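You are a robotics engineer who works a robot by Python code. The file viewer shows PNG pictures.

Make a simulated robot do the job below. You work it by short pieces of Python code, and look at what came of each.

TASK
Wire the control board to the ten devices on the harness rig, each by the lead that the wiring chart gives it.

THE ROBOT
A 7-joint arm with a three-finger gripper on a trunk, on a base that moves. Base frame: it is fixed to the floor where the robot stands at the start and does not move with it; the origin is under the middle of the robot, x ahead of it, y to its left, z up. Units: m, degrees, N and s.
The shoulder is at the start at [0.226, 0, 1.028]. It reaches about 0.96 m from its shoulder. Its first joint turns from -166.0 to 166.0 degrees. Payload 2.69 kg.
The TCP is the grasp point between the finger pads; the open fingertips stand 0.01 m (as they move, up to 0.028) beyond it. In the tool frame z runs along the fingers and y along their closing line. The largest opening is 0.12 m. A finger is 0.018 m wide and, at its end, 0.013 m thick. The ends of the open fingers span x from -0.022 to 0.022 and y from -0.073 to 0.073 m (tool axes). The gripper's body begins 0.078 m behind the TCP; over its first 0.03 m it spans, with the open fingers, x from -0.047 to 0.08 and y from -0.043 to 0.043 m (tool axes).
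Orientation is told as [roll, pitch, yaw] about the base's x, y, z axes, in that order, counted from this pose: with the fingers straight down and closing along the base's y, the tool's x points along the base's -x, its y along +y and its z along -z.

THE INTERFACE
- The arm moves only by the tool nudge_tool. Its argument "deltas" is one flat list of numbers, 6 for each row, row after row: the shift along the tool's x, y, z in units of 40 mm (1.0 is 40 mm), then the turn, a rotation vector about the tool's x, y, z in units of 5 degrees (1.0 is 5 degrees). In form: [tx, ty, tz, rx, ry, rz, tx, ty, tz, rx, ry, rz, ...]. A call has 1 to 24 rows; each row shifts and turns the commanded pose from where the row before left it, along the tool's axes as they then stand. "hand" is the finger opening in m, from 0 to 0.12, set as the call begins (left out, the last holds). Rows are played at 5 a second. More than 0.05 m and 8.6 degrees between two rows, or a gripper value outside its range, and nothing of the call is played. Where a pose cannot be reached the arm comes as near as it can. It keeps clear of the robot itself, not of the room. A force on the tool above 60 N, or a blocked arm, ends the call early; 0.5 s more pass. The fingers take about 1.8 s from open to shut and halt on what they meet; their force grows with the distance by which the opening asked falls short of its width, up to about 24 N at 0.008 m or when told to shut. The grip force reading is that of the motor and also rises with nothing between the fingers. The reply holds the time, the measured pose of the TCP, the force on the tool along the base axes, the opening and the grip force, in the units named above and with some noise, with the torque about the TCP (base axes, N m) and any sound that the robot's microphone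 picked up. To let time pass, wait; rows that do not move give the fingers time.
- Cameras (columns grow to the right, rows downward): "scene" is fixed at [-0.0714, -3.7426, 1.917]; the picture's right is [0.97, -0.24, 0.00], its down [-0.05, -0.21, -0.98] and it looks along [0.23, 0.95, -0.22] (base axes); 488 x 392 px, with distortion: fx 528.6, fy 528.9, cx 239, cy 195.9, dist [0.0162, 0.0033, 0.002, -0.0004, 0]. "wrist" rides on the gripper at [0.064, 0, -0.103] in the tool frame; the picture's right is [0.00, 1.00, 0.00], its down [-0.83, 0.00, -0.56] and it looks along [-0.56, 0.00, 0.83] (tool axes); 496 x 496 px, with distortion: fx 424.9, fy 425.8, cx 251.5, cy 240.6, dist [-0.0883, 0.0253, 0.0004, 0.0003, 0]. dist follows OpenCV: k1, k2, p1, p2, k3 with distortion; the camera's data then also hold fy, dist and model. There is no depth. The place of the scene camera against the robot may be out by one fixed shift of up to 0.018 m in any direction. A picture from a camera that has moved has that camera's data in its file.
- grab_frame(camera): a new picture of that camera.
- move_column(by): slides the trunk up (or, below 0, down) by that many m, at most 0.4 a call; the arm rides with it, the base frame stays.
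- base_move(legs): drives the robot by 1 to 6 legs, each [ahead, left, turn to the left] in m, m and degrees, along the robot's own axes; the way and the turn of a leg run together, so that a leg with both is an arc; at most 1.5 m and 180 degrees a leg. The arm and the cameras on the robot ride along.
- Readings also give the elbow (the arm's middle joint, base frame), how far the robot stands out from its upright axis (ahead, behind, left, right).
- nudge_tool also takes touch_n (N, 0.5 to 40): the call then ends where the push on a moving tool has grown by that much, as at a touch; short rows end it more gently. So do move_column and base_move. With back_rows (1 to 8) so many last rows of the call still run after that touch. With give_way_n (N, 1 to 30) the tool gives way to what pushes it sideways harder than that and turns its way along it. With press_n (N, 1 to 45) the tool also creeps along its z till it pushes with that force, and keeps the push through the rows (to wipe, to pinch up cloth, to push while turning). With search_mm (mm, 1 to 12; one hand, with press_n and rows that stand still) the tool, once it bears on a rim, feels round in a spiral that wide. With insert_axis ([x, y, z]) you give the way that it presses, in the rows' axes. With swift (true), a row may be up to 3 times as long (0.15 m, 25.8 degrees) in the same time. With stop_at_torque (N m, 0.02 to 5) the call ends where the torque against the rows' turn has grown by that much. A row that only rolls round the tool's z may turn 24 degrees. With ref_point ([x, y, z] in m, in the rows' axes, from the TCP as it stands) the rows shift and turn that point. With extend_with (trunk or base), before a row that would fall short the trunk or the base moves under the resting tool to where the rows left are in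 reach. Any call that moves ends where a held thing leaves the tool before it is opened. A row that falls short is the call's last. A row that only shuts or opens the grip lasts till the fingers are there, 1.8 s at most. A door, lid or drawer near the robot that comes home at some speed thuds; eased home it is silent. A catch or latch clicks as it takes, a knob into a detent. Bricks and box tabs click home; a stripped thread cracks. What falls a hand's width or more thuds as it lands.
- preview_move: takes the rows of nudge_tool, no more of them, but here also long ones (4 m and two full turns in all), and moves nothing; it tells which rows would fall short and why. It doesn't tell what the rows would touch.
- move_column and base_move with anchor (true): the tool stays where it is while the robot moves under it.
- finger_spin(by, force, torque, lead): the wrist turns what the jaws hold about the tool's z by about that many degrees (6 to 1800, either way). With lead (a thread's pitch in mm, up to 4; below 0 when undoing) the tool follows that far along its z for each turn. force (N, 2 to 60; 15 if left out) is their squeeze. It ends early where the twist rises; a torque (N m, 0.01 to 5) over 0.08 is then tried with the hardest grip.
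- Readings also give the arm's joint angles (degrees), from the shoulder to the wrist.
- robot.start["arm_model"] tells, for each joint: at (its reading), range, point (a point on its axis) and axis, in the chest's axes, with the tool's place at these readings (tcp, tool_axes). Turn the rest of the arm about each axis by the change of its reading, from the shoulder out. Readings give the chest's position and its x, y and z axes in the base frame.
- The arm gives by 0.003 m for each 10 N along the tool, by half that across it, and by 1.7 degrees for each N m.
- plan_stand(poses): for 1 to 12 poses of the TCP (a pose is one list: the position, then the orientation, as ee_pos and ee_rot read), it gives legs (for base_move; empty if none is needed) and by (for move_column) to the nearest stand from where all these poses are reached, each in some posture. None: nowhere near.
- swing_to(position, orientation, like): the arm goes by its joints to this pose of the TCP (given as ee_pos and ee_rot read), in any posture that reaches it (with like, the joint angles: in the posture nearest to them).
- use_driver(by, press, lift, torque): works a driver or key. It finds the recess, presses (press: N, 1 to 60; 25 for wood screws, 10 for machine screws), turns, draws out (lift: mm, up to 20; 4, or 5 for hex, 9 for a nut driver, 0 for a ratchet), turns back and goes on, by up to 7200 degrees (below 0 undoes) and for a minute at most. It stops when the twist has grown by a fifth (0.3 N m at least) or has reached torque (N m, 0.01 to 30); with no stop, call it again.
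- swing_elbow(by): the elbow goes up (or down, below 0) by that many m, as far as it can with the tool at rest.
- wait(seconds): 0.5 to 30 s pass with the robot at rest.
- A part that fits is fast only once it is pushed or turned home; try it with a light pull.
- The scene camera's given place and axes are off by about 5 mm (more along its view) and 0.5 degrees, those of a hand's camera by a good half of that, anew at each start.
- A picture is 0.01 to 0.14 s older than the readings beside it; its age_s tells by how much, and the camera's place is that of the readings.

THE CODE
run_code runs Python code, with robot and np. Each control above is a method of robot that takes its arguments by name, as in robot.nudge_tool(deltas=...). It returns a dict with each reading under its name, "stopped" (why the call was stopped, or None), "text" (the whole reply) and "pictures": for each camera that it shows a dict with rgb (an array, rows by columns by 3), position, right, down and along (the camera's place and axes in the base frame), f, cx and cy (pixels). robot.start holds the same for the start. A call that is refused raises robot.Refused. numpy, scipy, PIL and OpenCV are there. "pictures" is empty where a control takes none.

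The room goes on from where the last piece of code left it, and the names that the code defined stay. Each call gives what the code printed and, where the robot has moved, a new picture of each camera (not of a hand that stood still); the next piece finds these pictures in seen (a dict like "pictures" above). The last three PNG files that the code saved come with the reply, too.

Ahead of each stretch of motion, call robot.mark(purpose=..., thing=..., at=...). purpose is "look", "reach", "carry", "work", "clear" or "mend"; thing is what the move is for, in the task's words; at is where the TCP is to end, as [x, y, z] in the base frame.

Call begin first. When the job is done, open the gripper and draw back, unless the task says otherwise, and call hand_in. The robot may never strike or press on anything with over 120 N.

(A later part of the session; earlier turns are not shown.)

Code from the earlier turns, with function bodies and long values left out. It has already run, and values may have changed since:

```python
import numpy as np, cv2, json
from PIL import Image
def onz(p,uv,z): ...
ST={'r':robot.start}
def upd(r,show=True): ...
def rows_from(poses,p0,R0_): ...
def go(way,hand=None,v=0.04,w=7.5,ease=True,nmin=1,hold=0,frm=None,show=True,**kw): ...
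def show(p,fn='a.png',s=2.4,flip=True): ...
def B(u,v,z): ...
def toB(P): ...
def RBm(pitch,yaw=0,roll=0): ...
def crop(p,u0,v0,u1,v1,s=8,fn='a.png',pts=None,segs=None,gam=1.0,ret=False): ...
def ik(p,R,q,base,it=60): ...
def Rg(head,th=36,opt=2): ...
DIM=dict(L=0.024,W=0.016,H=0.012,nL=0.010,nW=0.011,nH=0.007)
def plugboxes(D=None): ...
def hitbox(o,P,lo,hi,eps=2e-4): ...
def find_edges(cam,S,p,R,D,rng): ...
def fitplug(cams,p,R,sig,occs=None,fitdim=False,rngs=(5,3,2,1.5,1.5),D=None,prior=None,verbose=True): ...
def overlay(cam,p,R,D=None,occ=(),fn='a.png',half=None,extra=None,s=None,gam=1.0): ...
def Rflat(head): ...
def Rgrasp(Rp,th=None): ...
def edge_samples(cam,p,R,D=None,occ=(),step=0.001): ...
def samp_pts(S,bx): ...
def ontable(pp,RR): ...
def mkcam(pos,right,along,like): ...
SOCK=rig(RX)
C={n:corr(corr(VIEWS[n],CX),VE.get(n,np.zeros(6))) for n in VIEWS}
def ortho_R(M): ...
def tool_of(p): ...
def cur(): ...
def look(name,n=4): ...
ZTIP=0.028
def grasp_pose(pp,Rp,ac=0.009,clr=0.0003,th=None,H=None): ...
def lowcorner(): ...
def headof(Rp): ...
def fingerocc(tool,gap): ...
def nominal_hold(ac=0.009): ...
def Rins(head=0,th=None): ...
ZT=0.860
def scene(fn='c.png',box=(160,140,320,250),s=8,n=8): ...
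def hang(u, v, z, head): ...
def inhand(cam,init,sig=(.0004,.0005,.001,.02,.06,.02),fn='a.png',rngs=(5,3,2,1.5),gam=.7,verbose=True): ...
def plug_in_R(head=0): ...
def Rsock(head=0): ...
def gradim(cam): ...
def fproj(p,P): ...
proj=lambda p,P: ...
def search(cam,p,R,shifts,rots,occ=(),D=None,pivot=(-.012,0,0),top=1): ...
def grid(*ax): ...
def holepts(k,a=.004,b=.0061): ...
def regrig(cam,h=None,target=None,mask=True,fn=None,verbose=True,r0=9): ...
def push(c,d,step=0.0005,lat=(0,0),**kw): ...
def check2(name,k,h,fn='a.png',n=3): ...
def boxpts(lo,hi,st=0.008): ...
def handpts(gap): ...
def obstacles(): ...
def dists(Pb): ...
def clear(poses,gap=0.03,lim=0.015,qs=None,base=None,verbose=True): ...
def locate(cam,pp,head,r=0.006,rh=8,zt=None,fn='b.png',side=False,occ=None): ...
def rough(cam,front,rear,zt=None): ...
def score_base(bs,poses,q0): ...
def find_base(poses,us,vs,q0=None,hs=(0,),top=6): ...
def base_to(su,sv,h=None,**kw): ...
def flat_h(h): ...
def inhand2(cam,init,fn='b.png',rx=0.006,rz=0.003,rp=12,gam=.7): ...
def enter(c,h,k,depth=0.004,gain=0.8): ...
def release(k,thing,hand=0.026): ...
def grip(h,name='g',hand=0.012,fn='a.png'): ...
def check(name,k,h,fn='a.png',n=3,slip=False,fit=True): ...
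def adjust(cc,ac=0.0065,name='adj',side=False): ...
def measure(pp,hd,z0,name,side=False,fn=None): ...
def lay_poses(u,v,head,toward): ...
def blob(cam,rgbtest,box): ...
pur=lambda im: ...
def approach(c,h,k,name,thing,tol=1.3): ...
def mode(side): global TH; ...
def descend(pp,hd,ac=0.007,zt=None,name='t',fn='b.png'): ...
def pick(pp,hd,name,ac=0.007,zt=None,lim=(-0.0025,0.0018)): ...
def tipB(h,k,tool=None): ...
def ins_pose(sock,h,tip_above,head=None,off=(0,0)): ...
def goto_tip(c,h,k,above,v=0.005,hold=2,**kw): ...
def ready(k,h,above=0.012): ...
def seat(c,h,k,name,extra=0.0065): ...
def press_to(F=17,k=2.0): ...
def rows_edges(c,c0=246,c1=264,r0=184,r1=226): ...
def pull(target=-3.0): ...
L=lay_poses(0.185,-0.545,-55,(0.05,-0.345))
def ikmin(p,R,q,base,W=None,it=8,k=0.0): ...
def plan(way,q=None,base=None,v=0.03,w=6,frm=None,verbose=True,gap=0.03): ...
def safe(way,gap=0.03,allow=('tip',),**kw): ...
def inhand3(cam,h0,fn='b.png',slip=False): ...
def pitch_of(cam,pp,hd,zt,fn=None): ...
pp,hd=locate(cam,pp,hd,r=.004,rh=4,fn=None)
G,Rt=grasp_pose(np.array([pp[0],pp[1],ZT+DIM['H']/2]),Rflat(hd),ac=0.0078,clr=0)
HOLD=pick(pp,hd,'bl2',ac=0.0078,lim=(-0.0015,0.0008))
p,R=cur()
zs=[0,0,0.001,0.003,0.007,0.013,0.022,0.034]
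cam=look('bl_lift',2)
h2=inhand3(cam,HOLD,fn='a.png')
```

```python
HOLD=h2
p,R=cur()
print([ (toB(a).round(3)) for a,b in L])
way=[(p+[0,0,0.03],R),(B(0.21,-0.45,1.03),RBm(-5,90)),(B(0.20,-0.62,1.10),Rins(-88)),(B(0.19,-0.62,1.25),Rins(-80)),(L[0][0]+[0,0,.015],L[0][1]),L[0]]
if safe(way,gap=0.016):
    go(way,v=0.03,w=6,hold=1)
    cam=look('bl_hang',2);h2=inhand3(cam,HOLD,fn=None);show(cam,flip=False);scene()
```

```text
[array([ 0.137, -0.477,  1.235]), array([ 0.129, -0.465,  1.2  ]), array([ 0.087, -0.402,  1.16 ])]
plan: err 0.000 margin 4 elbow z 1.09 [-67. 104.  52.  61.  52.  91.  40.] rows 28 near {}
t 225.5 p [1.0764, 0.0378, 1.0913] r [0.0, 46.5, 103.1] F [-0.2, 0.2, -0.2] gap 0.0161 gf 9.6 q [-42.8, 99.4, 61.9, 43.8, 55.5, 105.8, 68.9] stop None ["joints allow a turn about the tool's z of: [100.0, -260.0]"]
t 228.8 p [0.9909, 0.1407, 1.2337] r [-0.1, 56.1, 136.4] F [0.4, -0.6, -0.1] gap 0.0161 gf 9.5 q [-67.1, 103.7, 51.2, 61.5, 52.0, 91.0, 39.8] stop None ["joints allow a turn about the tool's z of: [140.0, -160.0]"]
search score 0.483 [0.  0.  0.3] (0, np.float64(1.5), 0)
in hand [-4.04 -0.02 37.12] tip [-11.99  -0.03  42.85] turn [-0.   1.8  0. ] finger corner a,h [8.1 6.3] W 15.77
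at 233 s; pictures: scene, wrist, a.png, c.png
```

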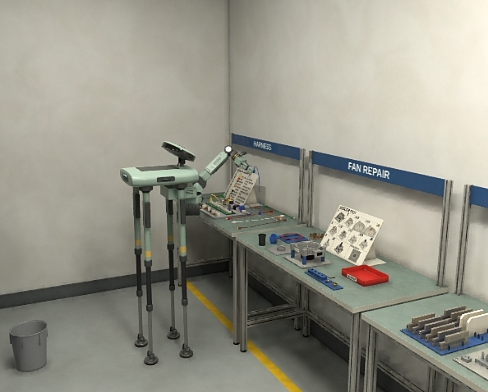

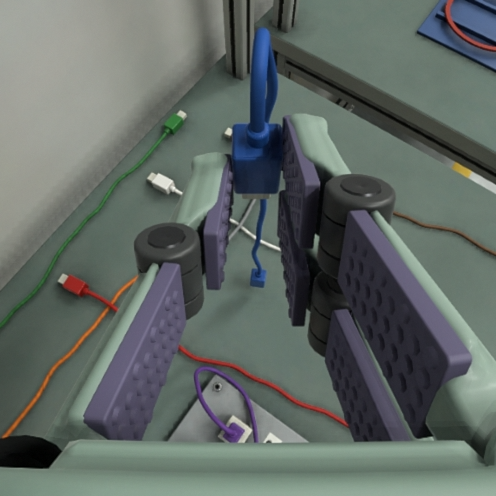

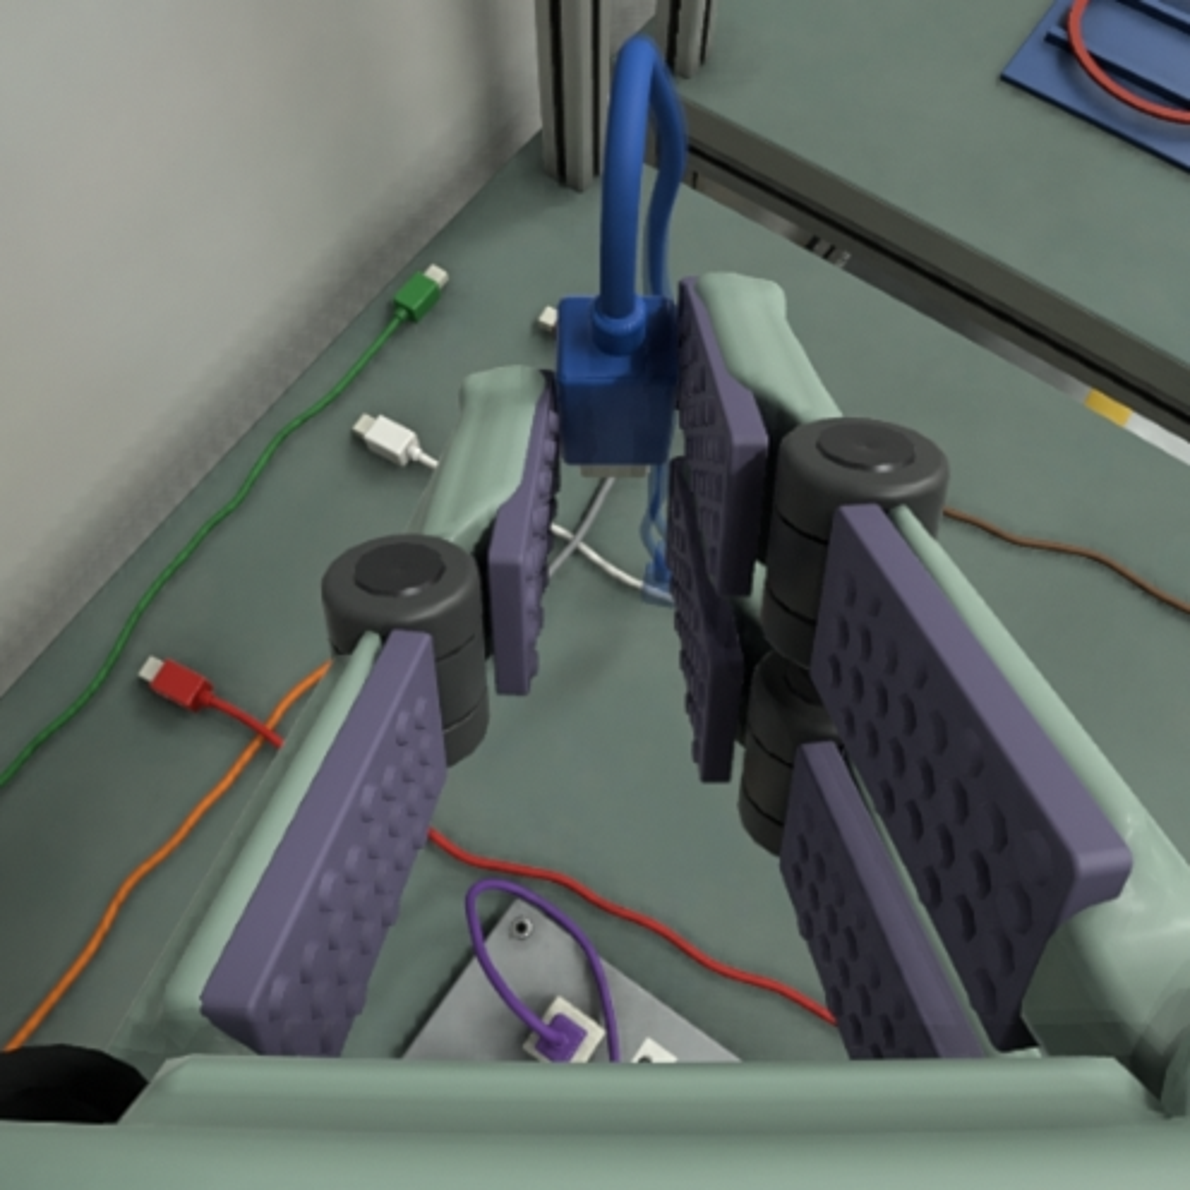

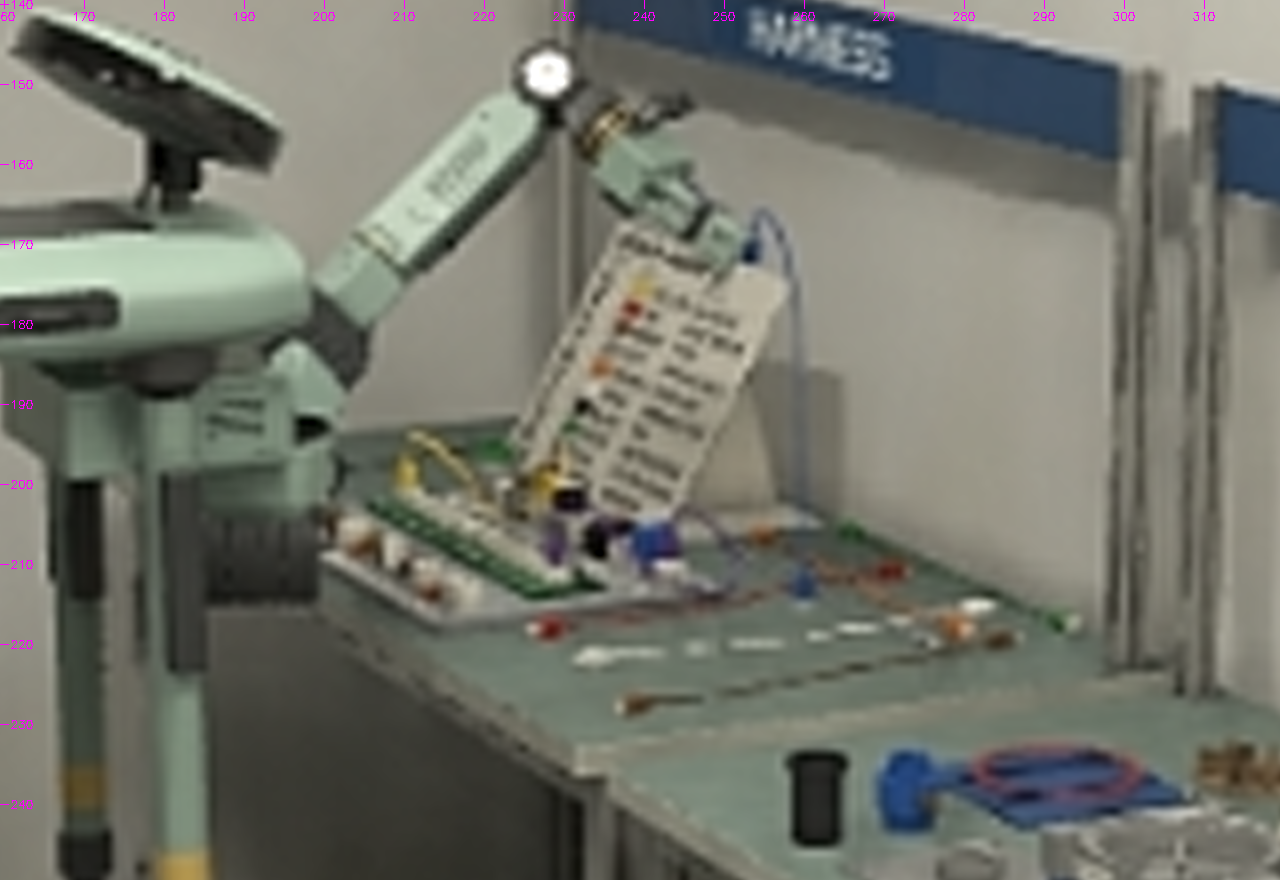

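```python
ST['head']=0
HOLD=h2
rd=ready('X9',HOLD)
print([toB(a).round(3) for a,b in rd])
way=L[1:]+[(B(0.03,-0.36,1.08),Rins(-25))]+rd
print(safe(way,gap=0.016))
for hdg in (-30,-15,0):
    pass
cam=look('bl_hang2',1);show(cam,flip=False)
```

```text
[array([-0.028, -0.336,  0.976]), array([-0.028, -0.336,  0.946])]
plan: err 0.000 margin 20 elbow z 0.96 [-120.   77.   74.  127.   97.   57.   -7.] rows 16 near {('plug X10', 'tip'): (9, 0), ('socket X9', 'tip'): (9, 0)}
True
at 233 s; pictures: scene, wrist, a.png
```

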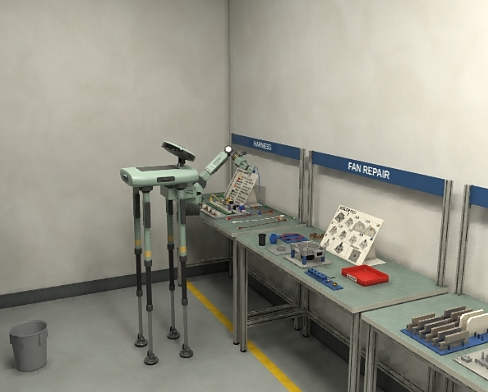

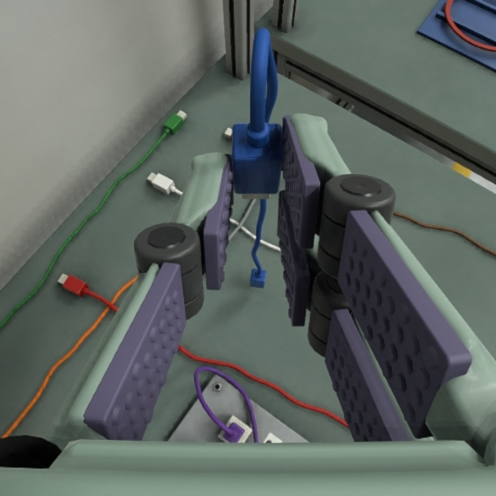

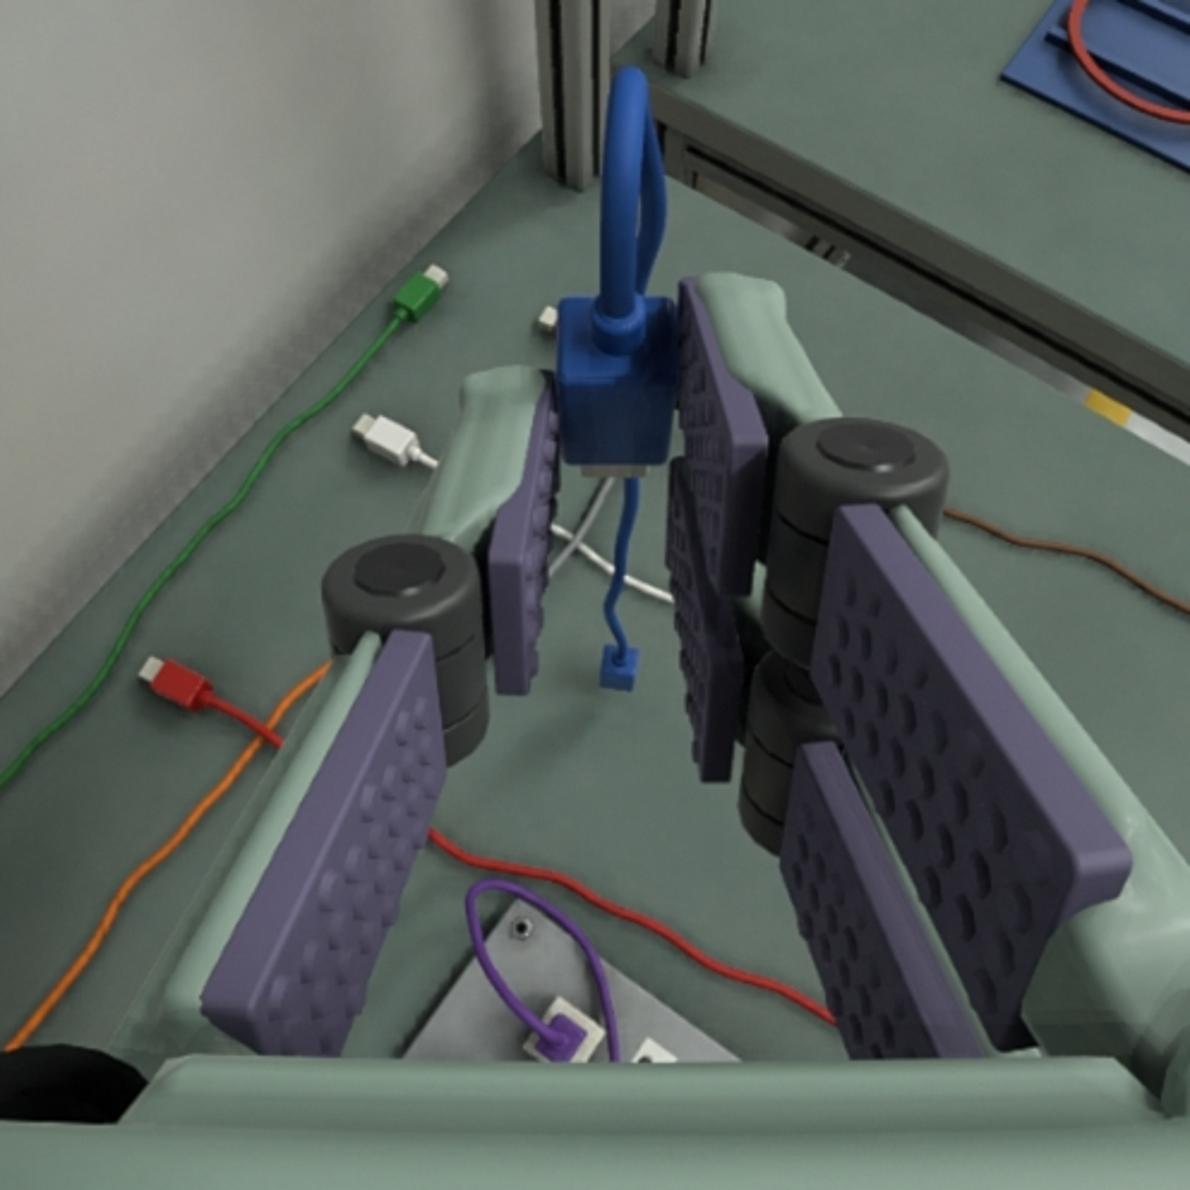

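```python
way=L[1:]+[(B(0.03,-0.36,1.08),Rins(-25))]+rd[:1]
go(way,v=0.025,w=6,hold=1)
cam=look('bl_x9a',2);h2=inhand3(cam,HOLD,fn=None);show(cam,flip=False);scene()
```

```text
t 236.8 p [0.8019, 0.2431, 0.9754] r [0.3, 53.9, -168.4] F [0.1, 0.2, 0.0] gap 0.0161 gf 9.1 q [-118.9, 80.1, 69.7, 125.8, 92.4, 58.6, -7.4] stop None ["joints allow a turn about the tool's z of: [180.0, -160.0]"]
search score 0.550 [ 0.    0.   -0.45] (0, np.float64(-2.5), 0)
in hand [-4.12 -0.   36.97] tip [-12.3   -0.    42.37] turn [-0.  -0.5  0. ] finger corner a,h [8.1 6.8] W 15.56
at 237 s; pictures: scene, wrist, a.png, c.png
```

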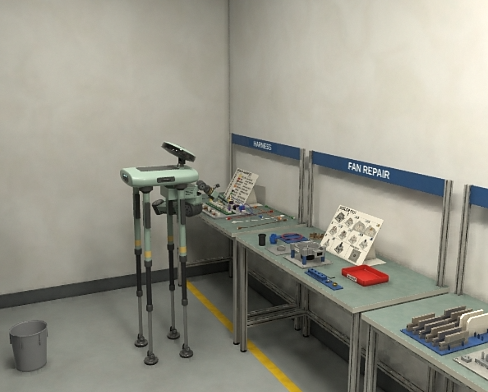

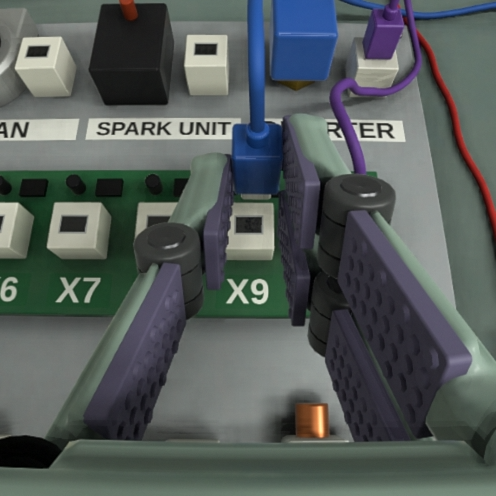

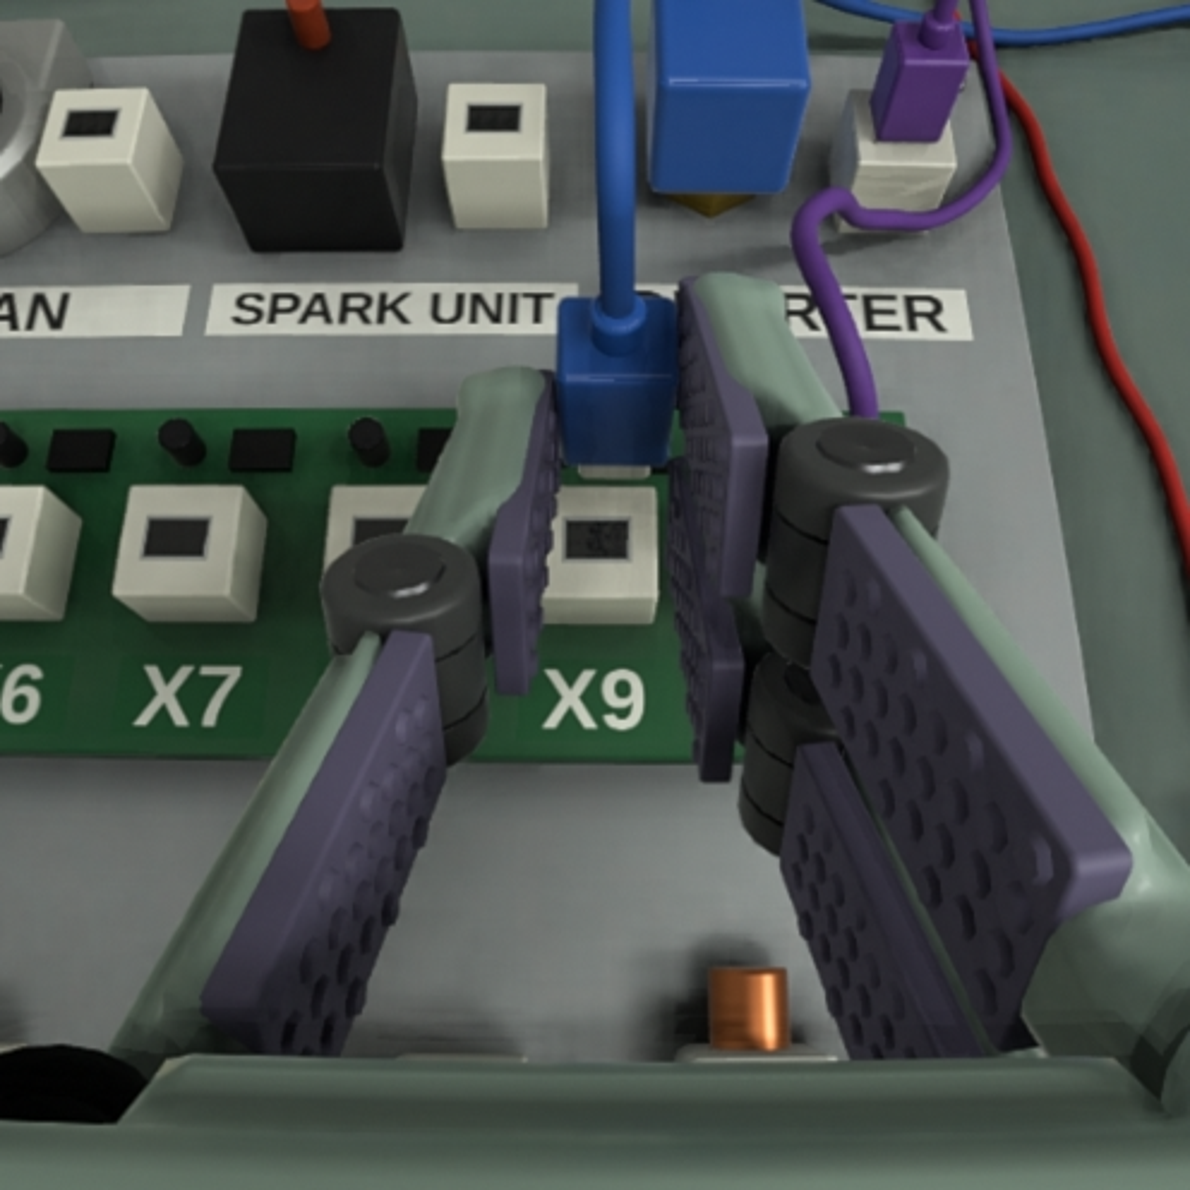

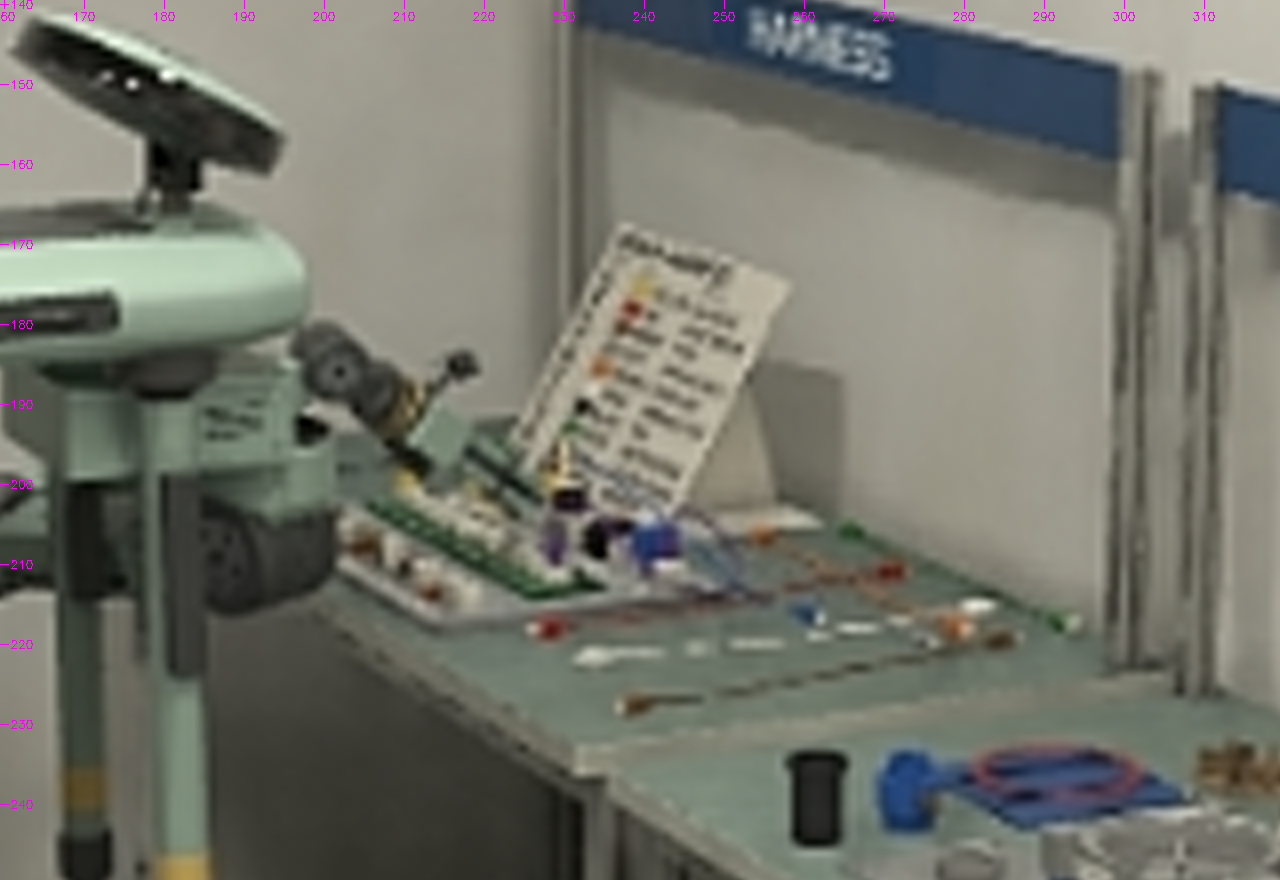

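```python
c,h=check('bl_x9b','X9',HOLD,fit=False)
goto_tip(c,HOLD,'X9',0.010,v=0.012,hold=2)
c,h=check('bl_x9c','X9',HOLD)
```

```text
reg {'SPARK': 40, 'X9': 40, 'FAN': 40, 'X7': 40, 'X8': 13} rms 0.20 shift [-1.53 -0.43 -1.5 ] [-0.06 -0.01 -0.02]
tip rel socket mm [-2.85 -2.44 41.11] tilt [-0.3  0.2 -0.1]
t 238.1 p [0.8042, 0.246, 0.9459] r [-0.1, 54.5, -168.2] F [0.1, -0.5, 0.2] gap 0.0161 gf 9.5 q [-119.8, 77.2, 73.7, 126.6, 96.9, 56.4, -6.8] stop None ['mean force: [0.65, 0.38, -0.09]', "joints allow a turn about the tool's z of: [40.0, -170.0]"]
search score 0.549 [0.   0.   0.15] (0, np.float64(0.0), 0)
in hand [-4.15 -0.01 37.  ] tip [-12.21  -0.01  42.59] turn [0.  0.7 0. ] finger corner a,h [8.1 6.5] W 15.63
reg {'SPARK': 40, 'X9': 27, 'FAN': 40, 'X7': 40, 'X8': 40} rms 0.22 shift [-2.32 -2.04 -0.84] [-0.08 -0.06  0.01]
tip rel socket mm [ 0.52  0.71 10.67] tilt [0.2 0.8 0.3]
at 239 s; pictures: scene, wrist, a.png
```

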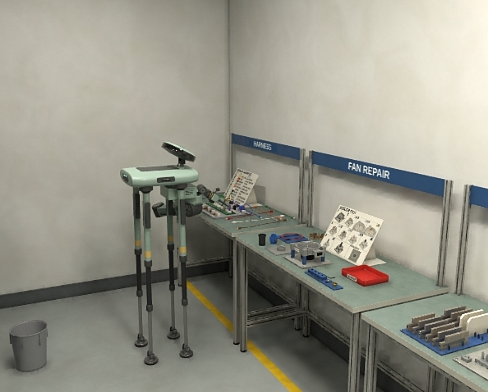

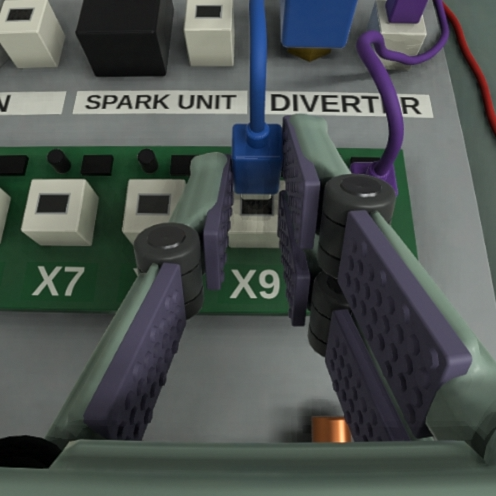

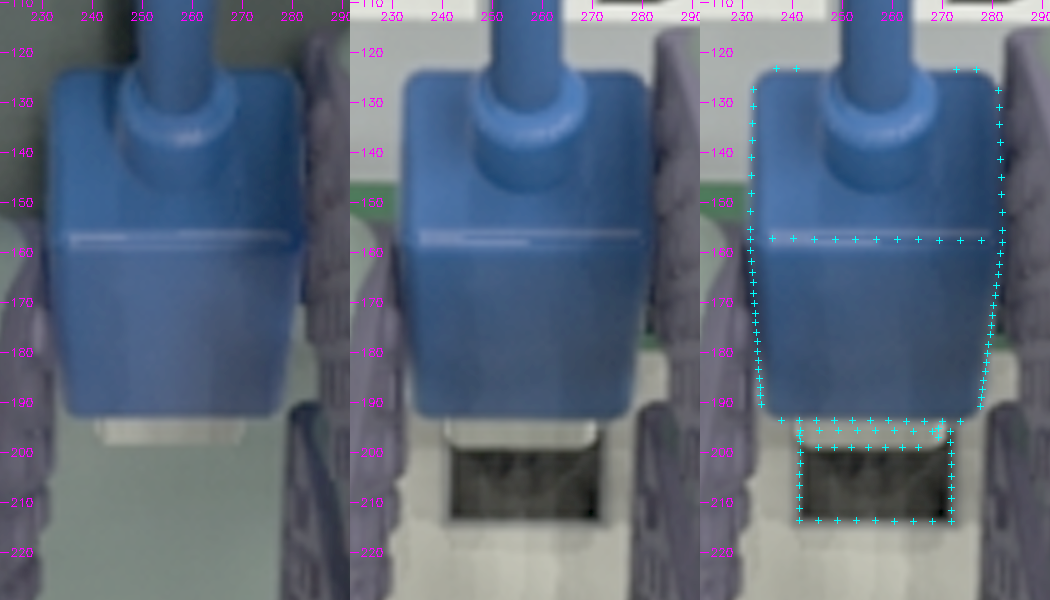

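```python
c,h=approach(c,h,'X9','bl_x9','blue lead, plug into X9')
```

```text
t 239.7 p [0.803, 0.2447, 0.938] r [0.2, 54.9, -168.5] F [0.0, -0.2, -0.8] gap 0.0161 gf 9.5 q [-119.9, 73.7, 73.7, 126.8, 98.2, 57.7, -5.0] stop None ['mean force: [-0.46, -0.01, 0.35]', "joints allow a turn about the tool's z of: [20.0, -170.0]"]
search score 0.559 [ 0.   0.  -0.3] (0, np.float64(-2.0), 0)
in hand [-4.15 -0.05 37.03] tip [-12.33  -0.06  42.44] turn [-0.1 -0.6  0.1] finger corner a,h [8.  6.8] W 15.74
reg {'SPARK': 14, 'X9': 17, 'FAN': 13, 'X7': 40, 'X8': 40} rms 0.23 shift [-2.59 -0.61 -1.21] [ 0.05 -0.04 -0.  ]
tip rel socket mm [-0.97  0.11  3.83] tilt [-0.1  1.5 -0.3]
t 242.5 p [0.8043, 0.2453, 0.9327] r [0.2, 55.3, -168.5] F [-0.7, 0.1, 0.1] gap 0.0161 gf 9.3 q [-120.0, 73.2, 74.3, 126.8, 98.9, 57.3, -4.8] stop stopped in row 11: the force on the tool changed by as much as was asked; the commanded pose now lies on the row's line, as far along as the tool got ["joints allow a turn about the tool's z of: [20.0, -170.0]", "stopped in row 11: the force on the tool changed by as much as was asked; the commanded pose now lies on the row's line, as far along as the tool got"]
reg {'X8': 40, 'X9': 6, 'X7': 40} rms 0.23 shift [-1.72 -1.21 -1.55] [-0.12 -0.   -0.19]
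tip rel socket mm [ 0.44  0.2  -1.08] tilt [-0.2  1.4 -0.2]
at 242 s; pictures: scene, wrist, b.png, a.png
```

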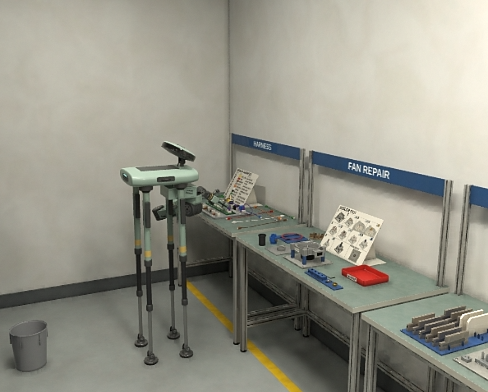

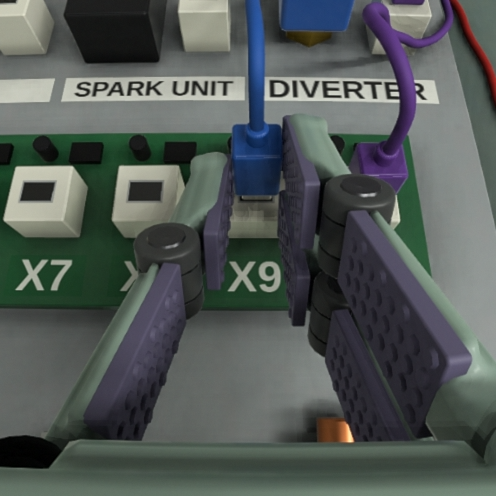

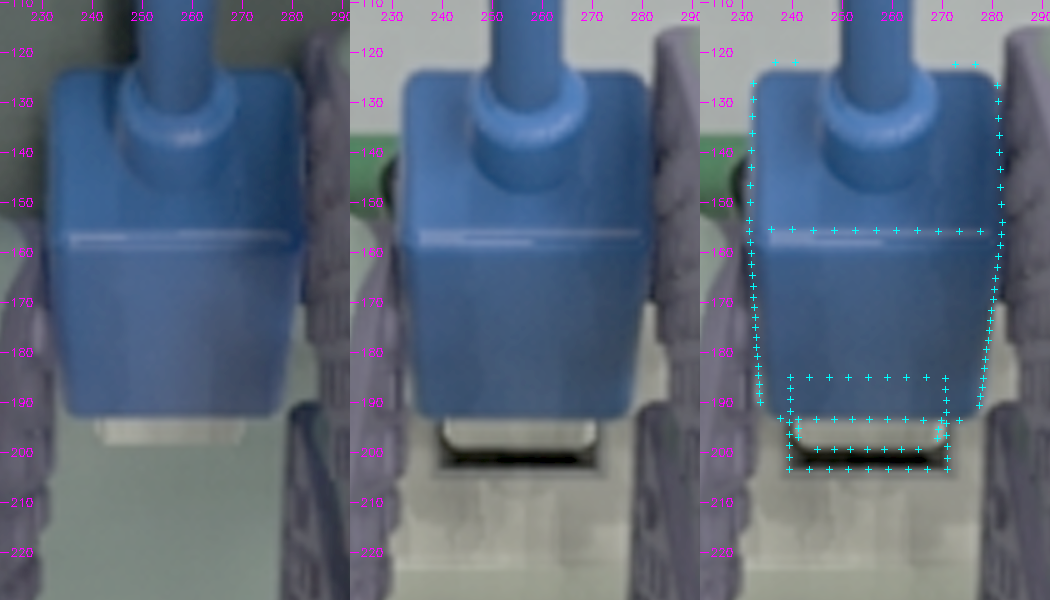

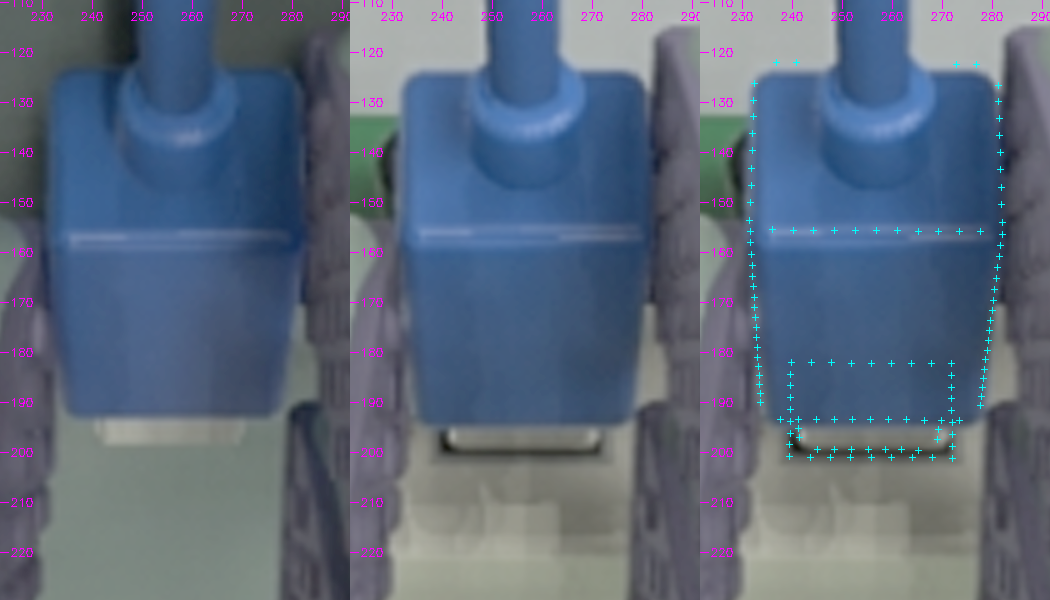

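```python
c,ok=seat(c,h,'X9','bl_x9s')
```

```text
t 245.8 p [0.8035, 0.2447, 0.9259] r [-0.1, 56.5, -168.6] F [-1.5, -0.7, 18.6] gap 0.0161 gf 24.0 q [-121.0, 71.6, 75.6, 127.4, 100.2, 56.0, -4.0] stop None ["joints allow a turn about the tool's z of: [0.0, -180.0]"]
reg {'X8': 40, 'X7': 40} rms 0.21 shift [-2.53 -1.15 -1.02] [-0.04  0.03 -0.06]
tip rel socket mm [-0.53  0.1  -7.  ] tilt [-0.   0.1 -0.2]
snapped False holds False
at 246 s; pictures: scene, wrist, a.png
```

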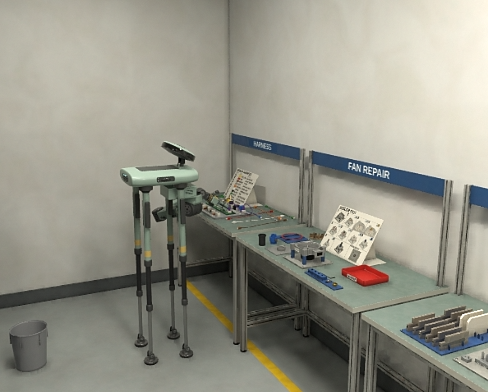

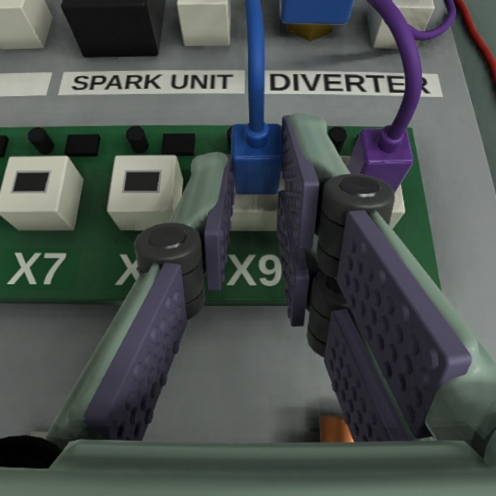

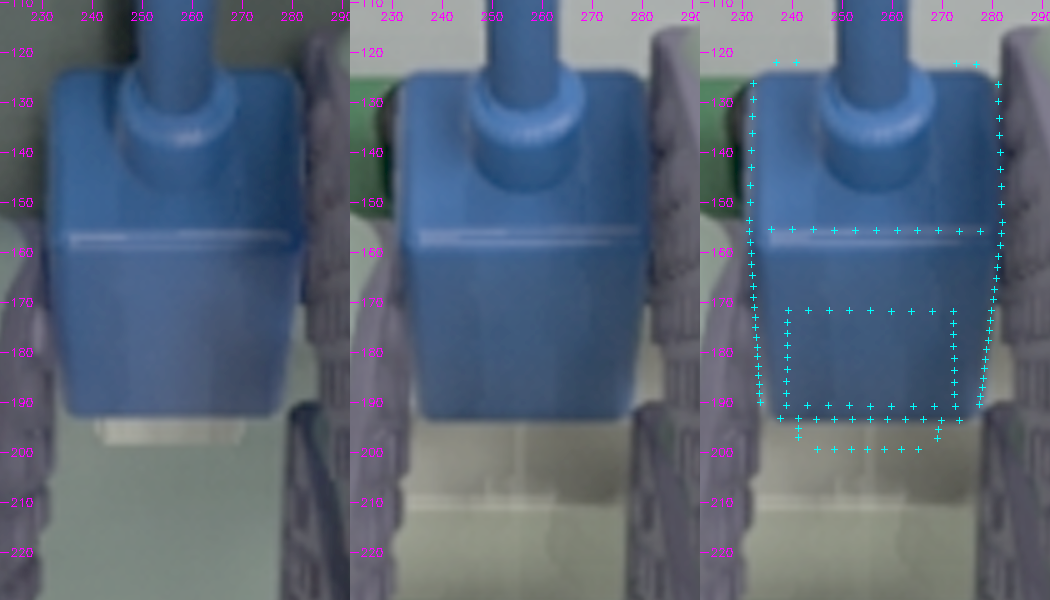

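```python
ims=[crop(C[k],215,110,300,250,5,None,ret=True,gam=.7) for k in ['w45_in','w46','w47','bl_x9s']]
Image.fromarray(np.hstack(ims)).save('a.png')
for k in ['w45_in','w46','w47','w48','w49','w50','bl_x9_in','bl_x9s']:
    p,R=C[k]['tool'];print(k,toB(p).round(4),C[k].get('gap'))
```

```text
w45_in [ 0.001  -0.4054  0.9368] 0.014
w46 [ 0.0009 -0.4051  0.9281] 0.014
w47 [ 0.001  -0.4039  0.9378] 0.014
w48 [ 0.0015 -0.4036  0.9296] 0.014
w49 [ 0.0002 -0.405   0.9292] 0.014
w50 [-0.0006 -0.4038  0.929 ] 0.014
bl_x9_in [-0.0254 -0.3344  0.9337] 0.0161
bl_x9s [-0.0265 -0.3347  0.9265] 0.0161
at 246 s; pictures: a.png
```

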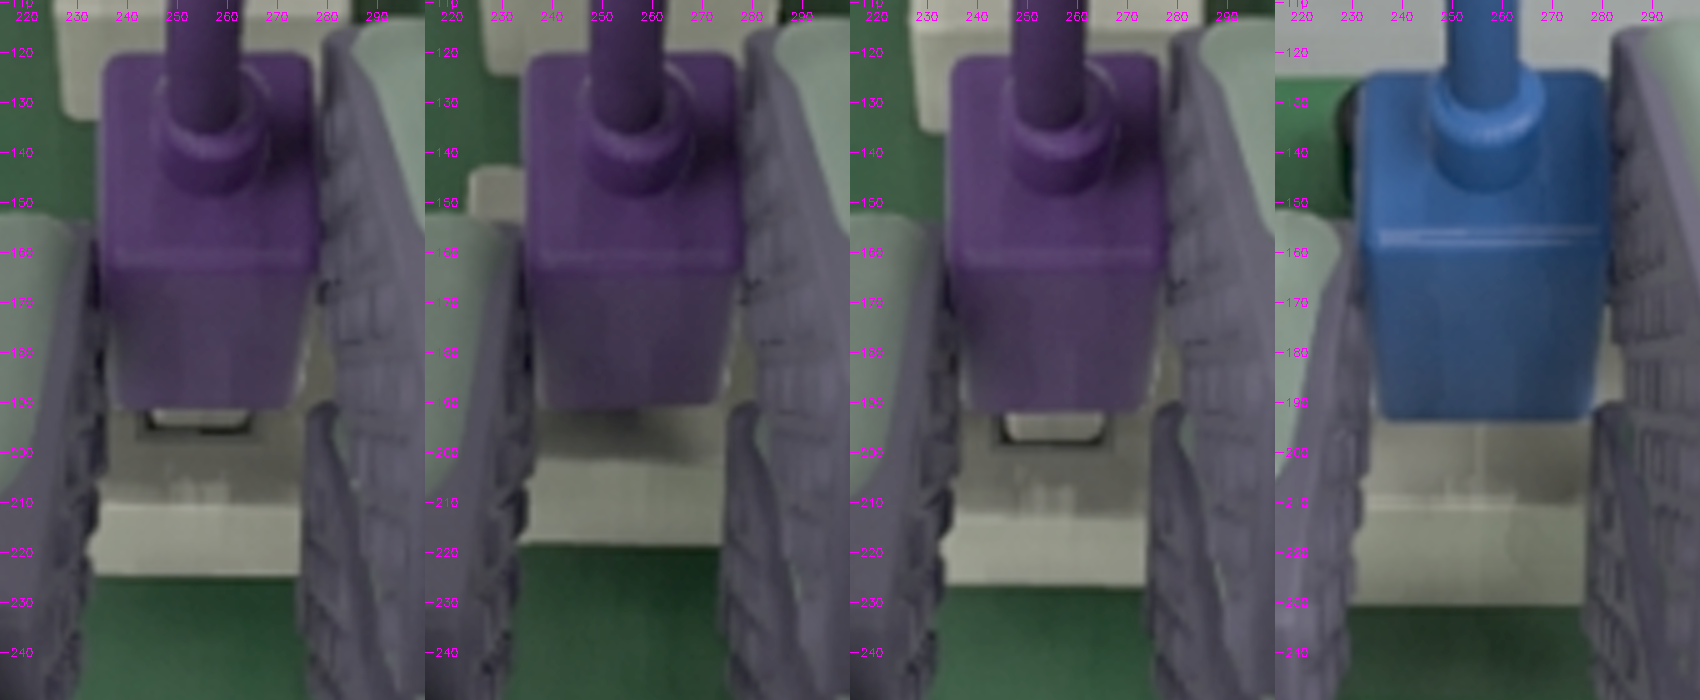

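```python
print(ZTIP,SOCK['X9'],SOCK['X10'])
p,R=c['tool']
for x in (0.009,-0.004,-0.009,-0.012,-0.022):
    q=p+R@[x,0.008,ZTIP];print(x,((toB(q)-toB(SOCK['X9']) if len(SOCK['X9'])==3 and abs(SOCK['X9'][0])>.5 else toB(q)-SOCK['X9'])*1e3).round(1))
```

```text
0.028 [0.8307 0.25   0.8987] [0.8391 0.2089 0.8987]
0.009 [-0.8 -7.9 18.8]
-0.004 [-8.  -7.9  7.9]
-0.009 [-10.7  -7.9   3.8]
-0.012 [-12.4  -7.9   1.3]
-0.022 [-17.9  -7.9  -7.1]
at 246 s; pictures: none, as the robot has not moved
```

```python
for nm,px in [('bl_x9s',[(250,211),(262,211.5)])]:
    q=onz(c,px,0.8987);print([((toB(a)-toB(SOCK['X9']))*1e3).round(1) for a in q])
q=onz(c,[(108,202),(172,202),(118,155),(180,155)],0.8987);print([((toB(a)-toB(SOCK['X8']))*1e3).round(1) for a in q])
p,R=c['tool']
pts=np.array([p+R@[x,y,ZTIP] for x in np.linspace(-.022,-.004,10) for y in (0.008,)]+[p+R@[x,y,ZTIP] for x in np.linspace(-.009,.009,10) for y in (-0.008,)]+[p+R@[x,y,ZTIP] for x in np.linspace(.004,.022,10) for y in (0.008,)])
a=crop(c,200,100,320,270,6,None,ret=True,gam=.7);b=crop(c,200,100,320,270,6,None,ret=True,gam=.7,pts=proj(c,pts))
Image.fromarray(np.hstack([a,b])).save('a.png')
```

```text
[array([-12.2,   2. ,  -0. ]), array([-12.3,  -2.2,  -0. ])]
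[array([-8.7, 11.2, -0. ]), array([ -8.7, -12. ,  -0. ]), array([11.3, 10.2, -0. ]), array([ 11.2, -13.5,  -0. ])]
at 246 s; pictures: a.png
```

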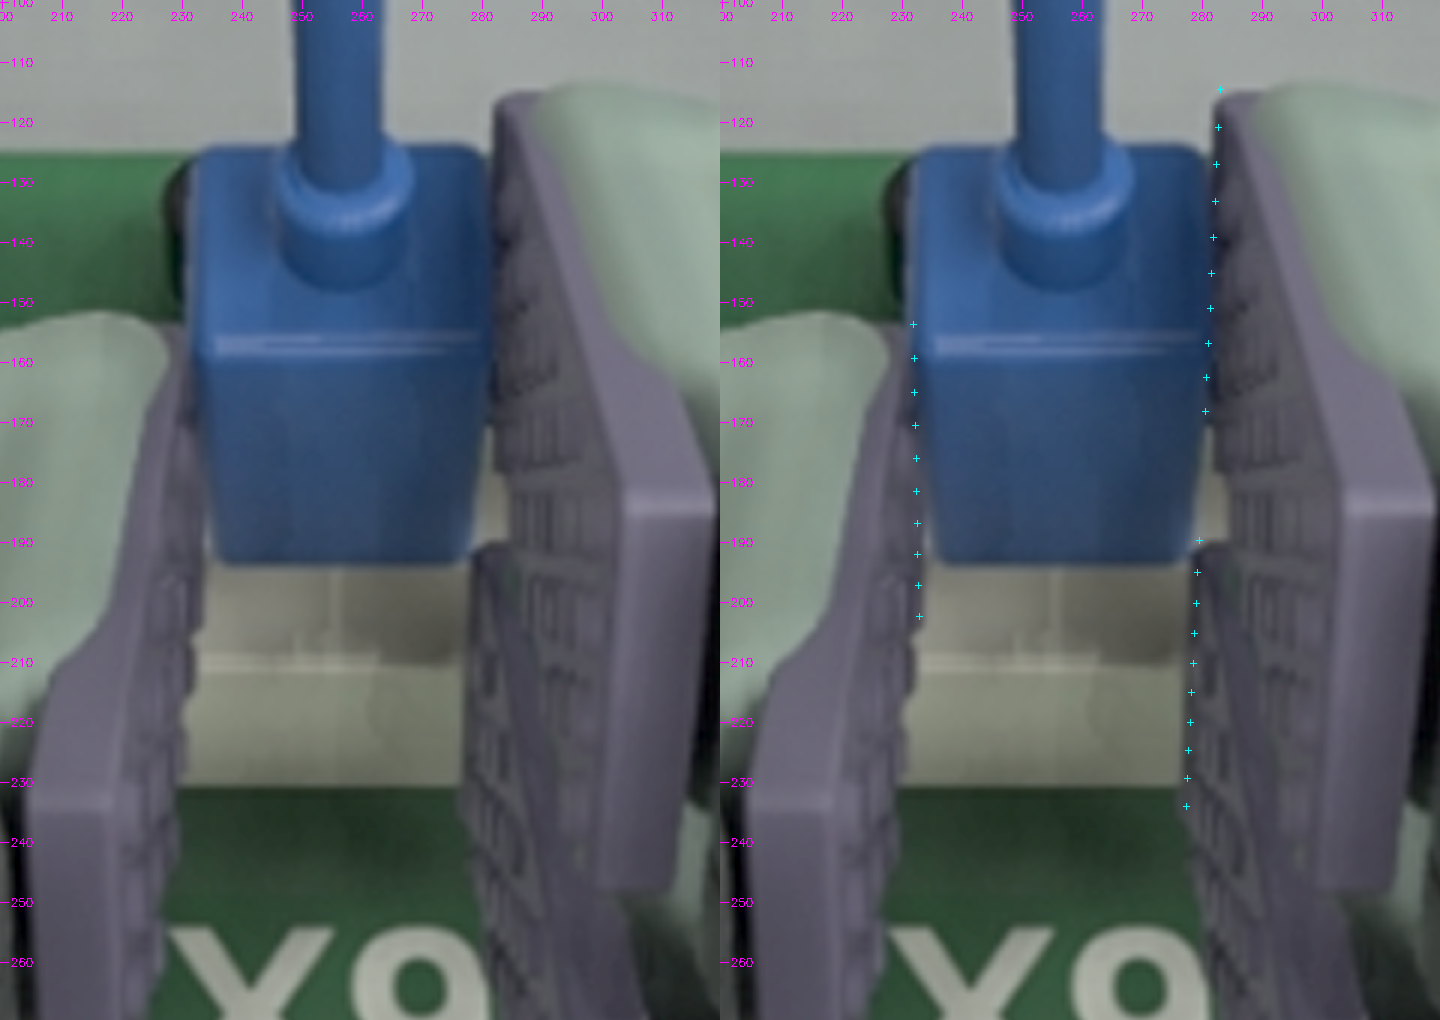

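```python
r=press_to(25)
c,_=check('bl_x9s2','X9',h,fit=False)
print(r['text'])
```

```text
down 3.2 mm -> 23.7 N, sank 2.5 mm ['heard: snap']
reg {'X8': 40, 'X7': 40} rms 0.22 shift [-2.72 -1.19 -0.91] [-0.04  0.04 -0.14]
tip rel socket mm [-1.59  0.17 -8.66] tilt [-0.3 -0.2 -0.3]
time_s: 246.9
ee_pos: [0.801, 0.2441, 0.9234]
ee_rot: [0.4, 56.7, -168.5]
wrist_force: [-4.3, -2.7, 23.8]
mean force: [-4.13, -2.98, 23.67]
moment: [-0.12, -0.42, -0.09]
finger_gap: 0.0161
grip_force: 23.6
joint angles: [-121.0, 69.3, 75.1, 127.3, 100.7, 57.3, -2.8]
elbow: [0.2856, 0.1226, 0.9095]
joints allow a turn about the tool's z of: [10.0, -180.0]
trunk travel left (down, up): [-0.605, 0.008]
robot x, y, heading: [0.2646, -0.1952, 10.7]
stands out: [0.643, 0.306, 0.394, 0.306]
chest position: [0.3888, -0.174, 1.0296]
chest axes: [[0.9831, 0.1829, 0.0019], [-0.1829, 0.9831, 0.001], [-0.0017, -0.0013, 1.0]]
heard: snap
at 247 s; pictures: scene, wrist, a.png
```

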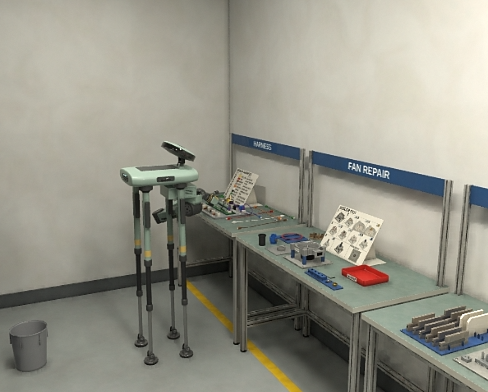

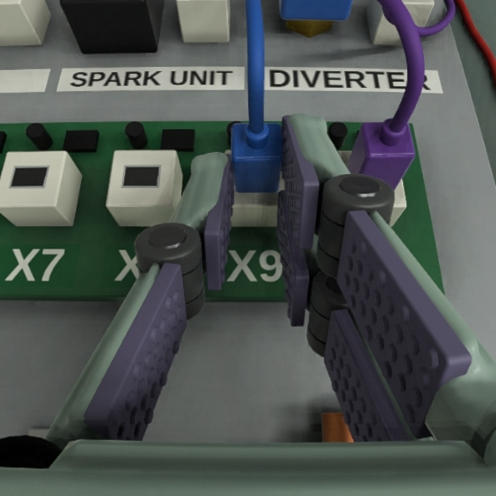

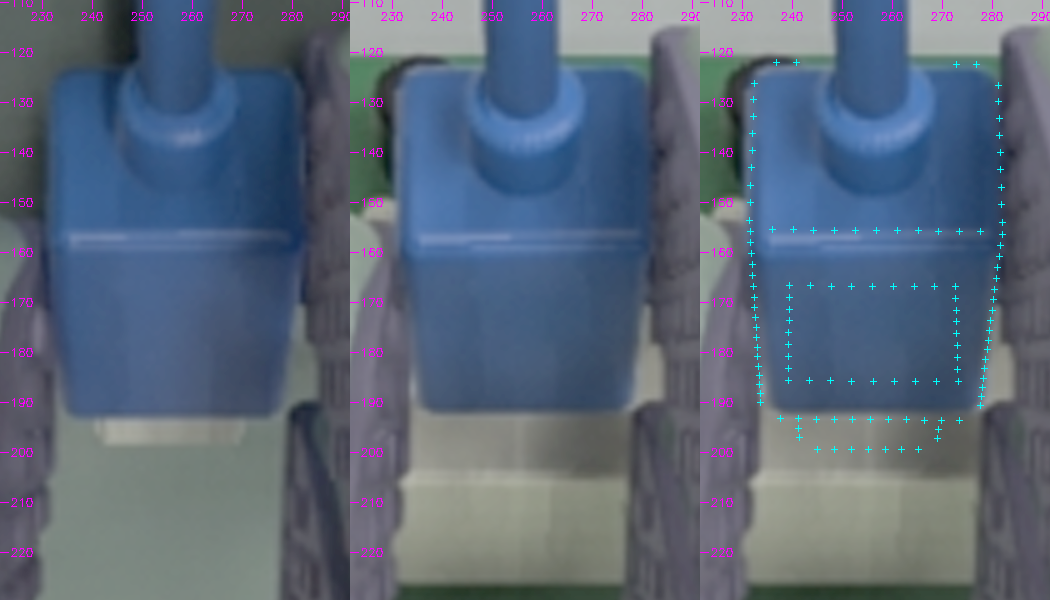

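```python
ok=pull()
c,_=check('bl_x9p','X9',h,fit=False)
```

```text
up 8.8 mm -> 6.4 N []
 up 5.0 mm -> -4.3 N []
pull: rose 0.7 mm holds True
reg {'X8': 40, 'X7': 40} rms 0.21 shift [-2.21 -0.18 -0.9 ] [-0.11 -0.06 -0.06]
tip rel socket mm [-1.7   0.31 -9.25] tilt [-0.   2.  -0.1]
at 249 s; pictures: scene, wrist, a.png
```

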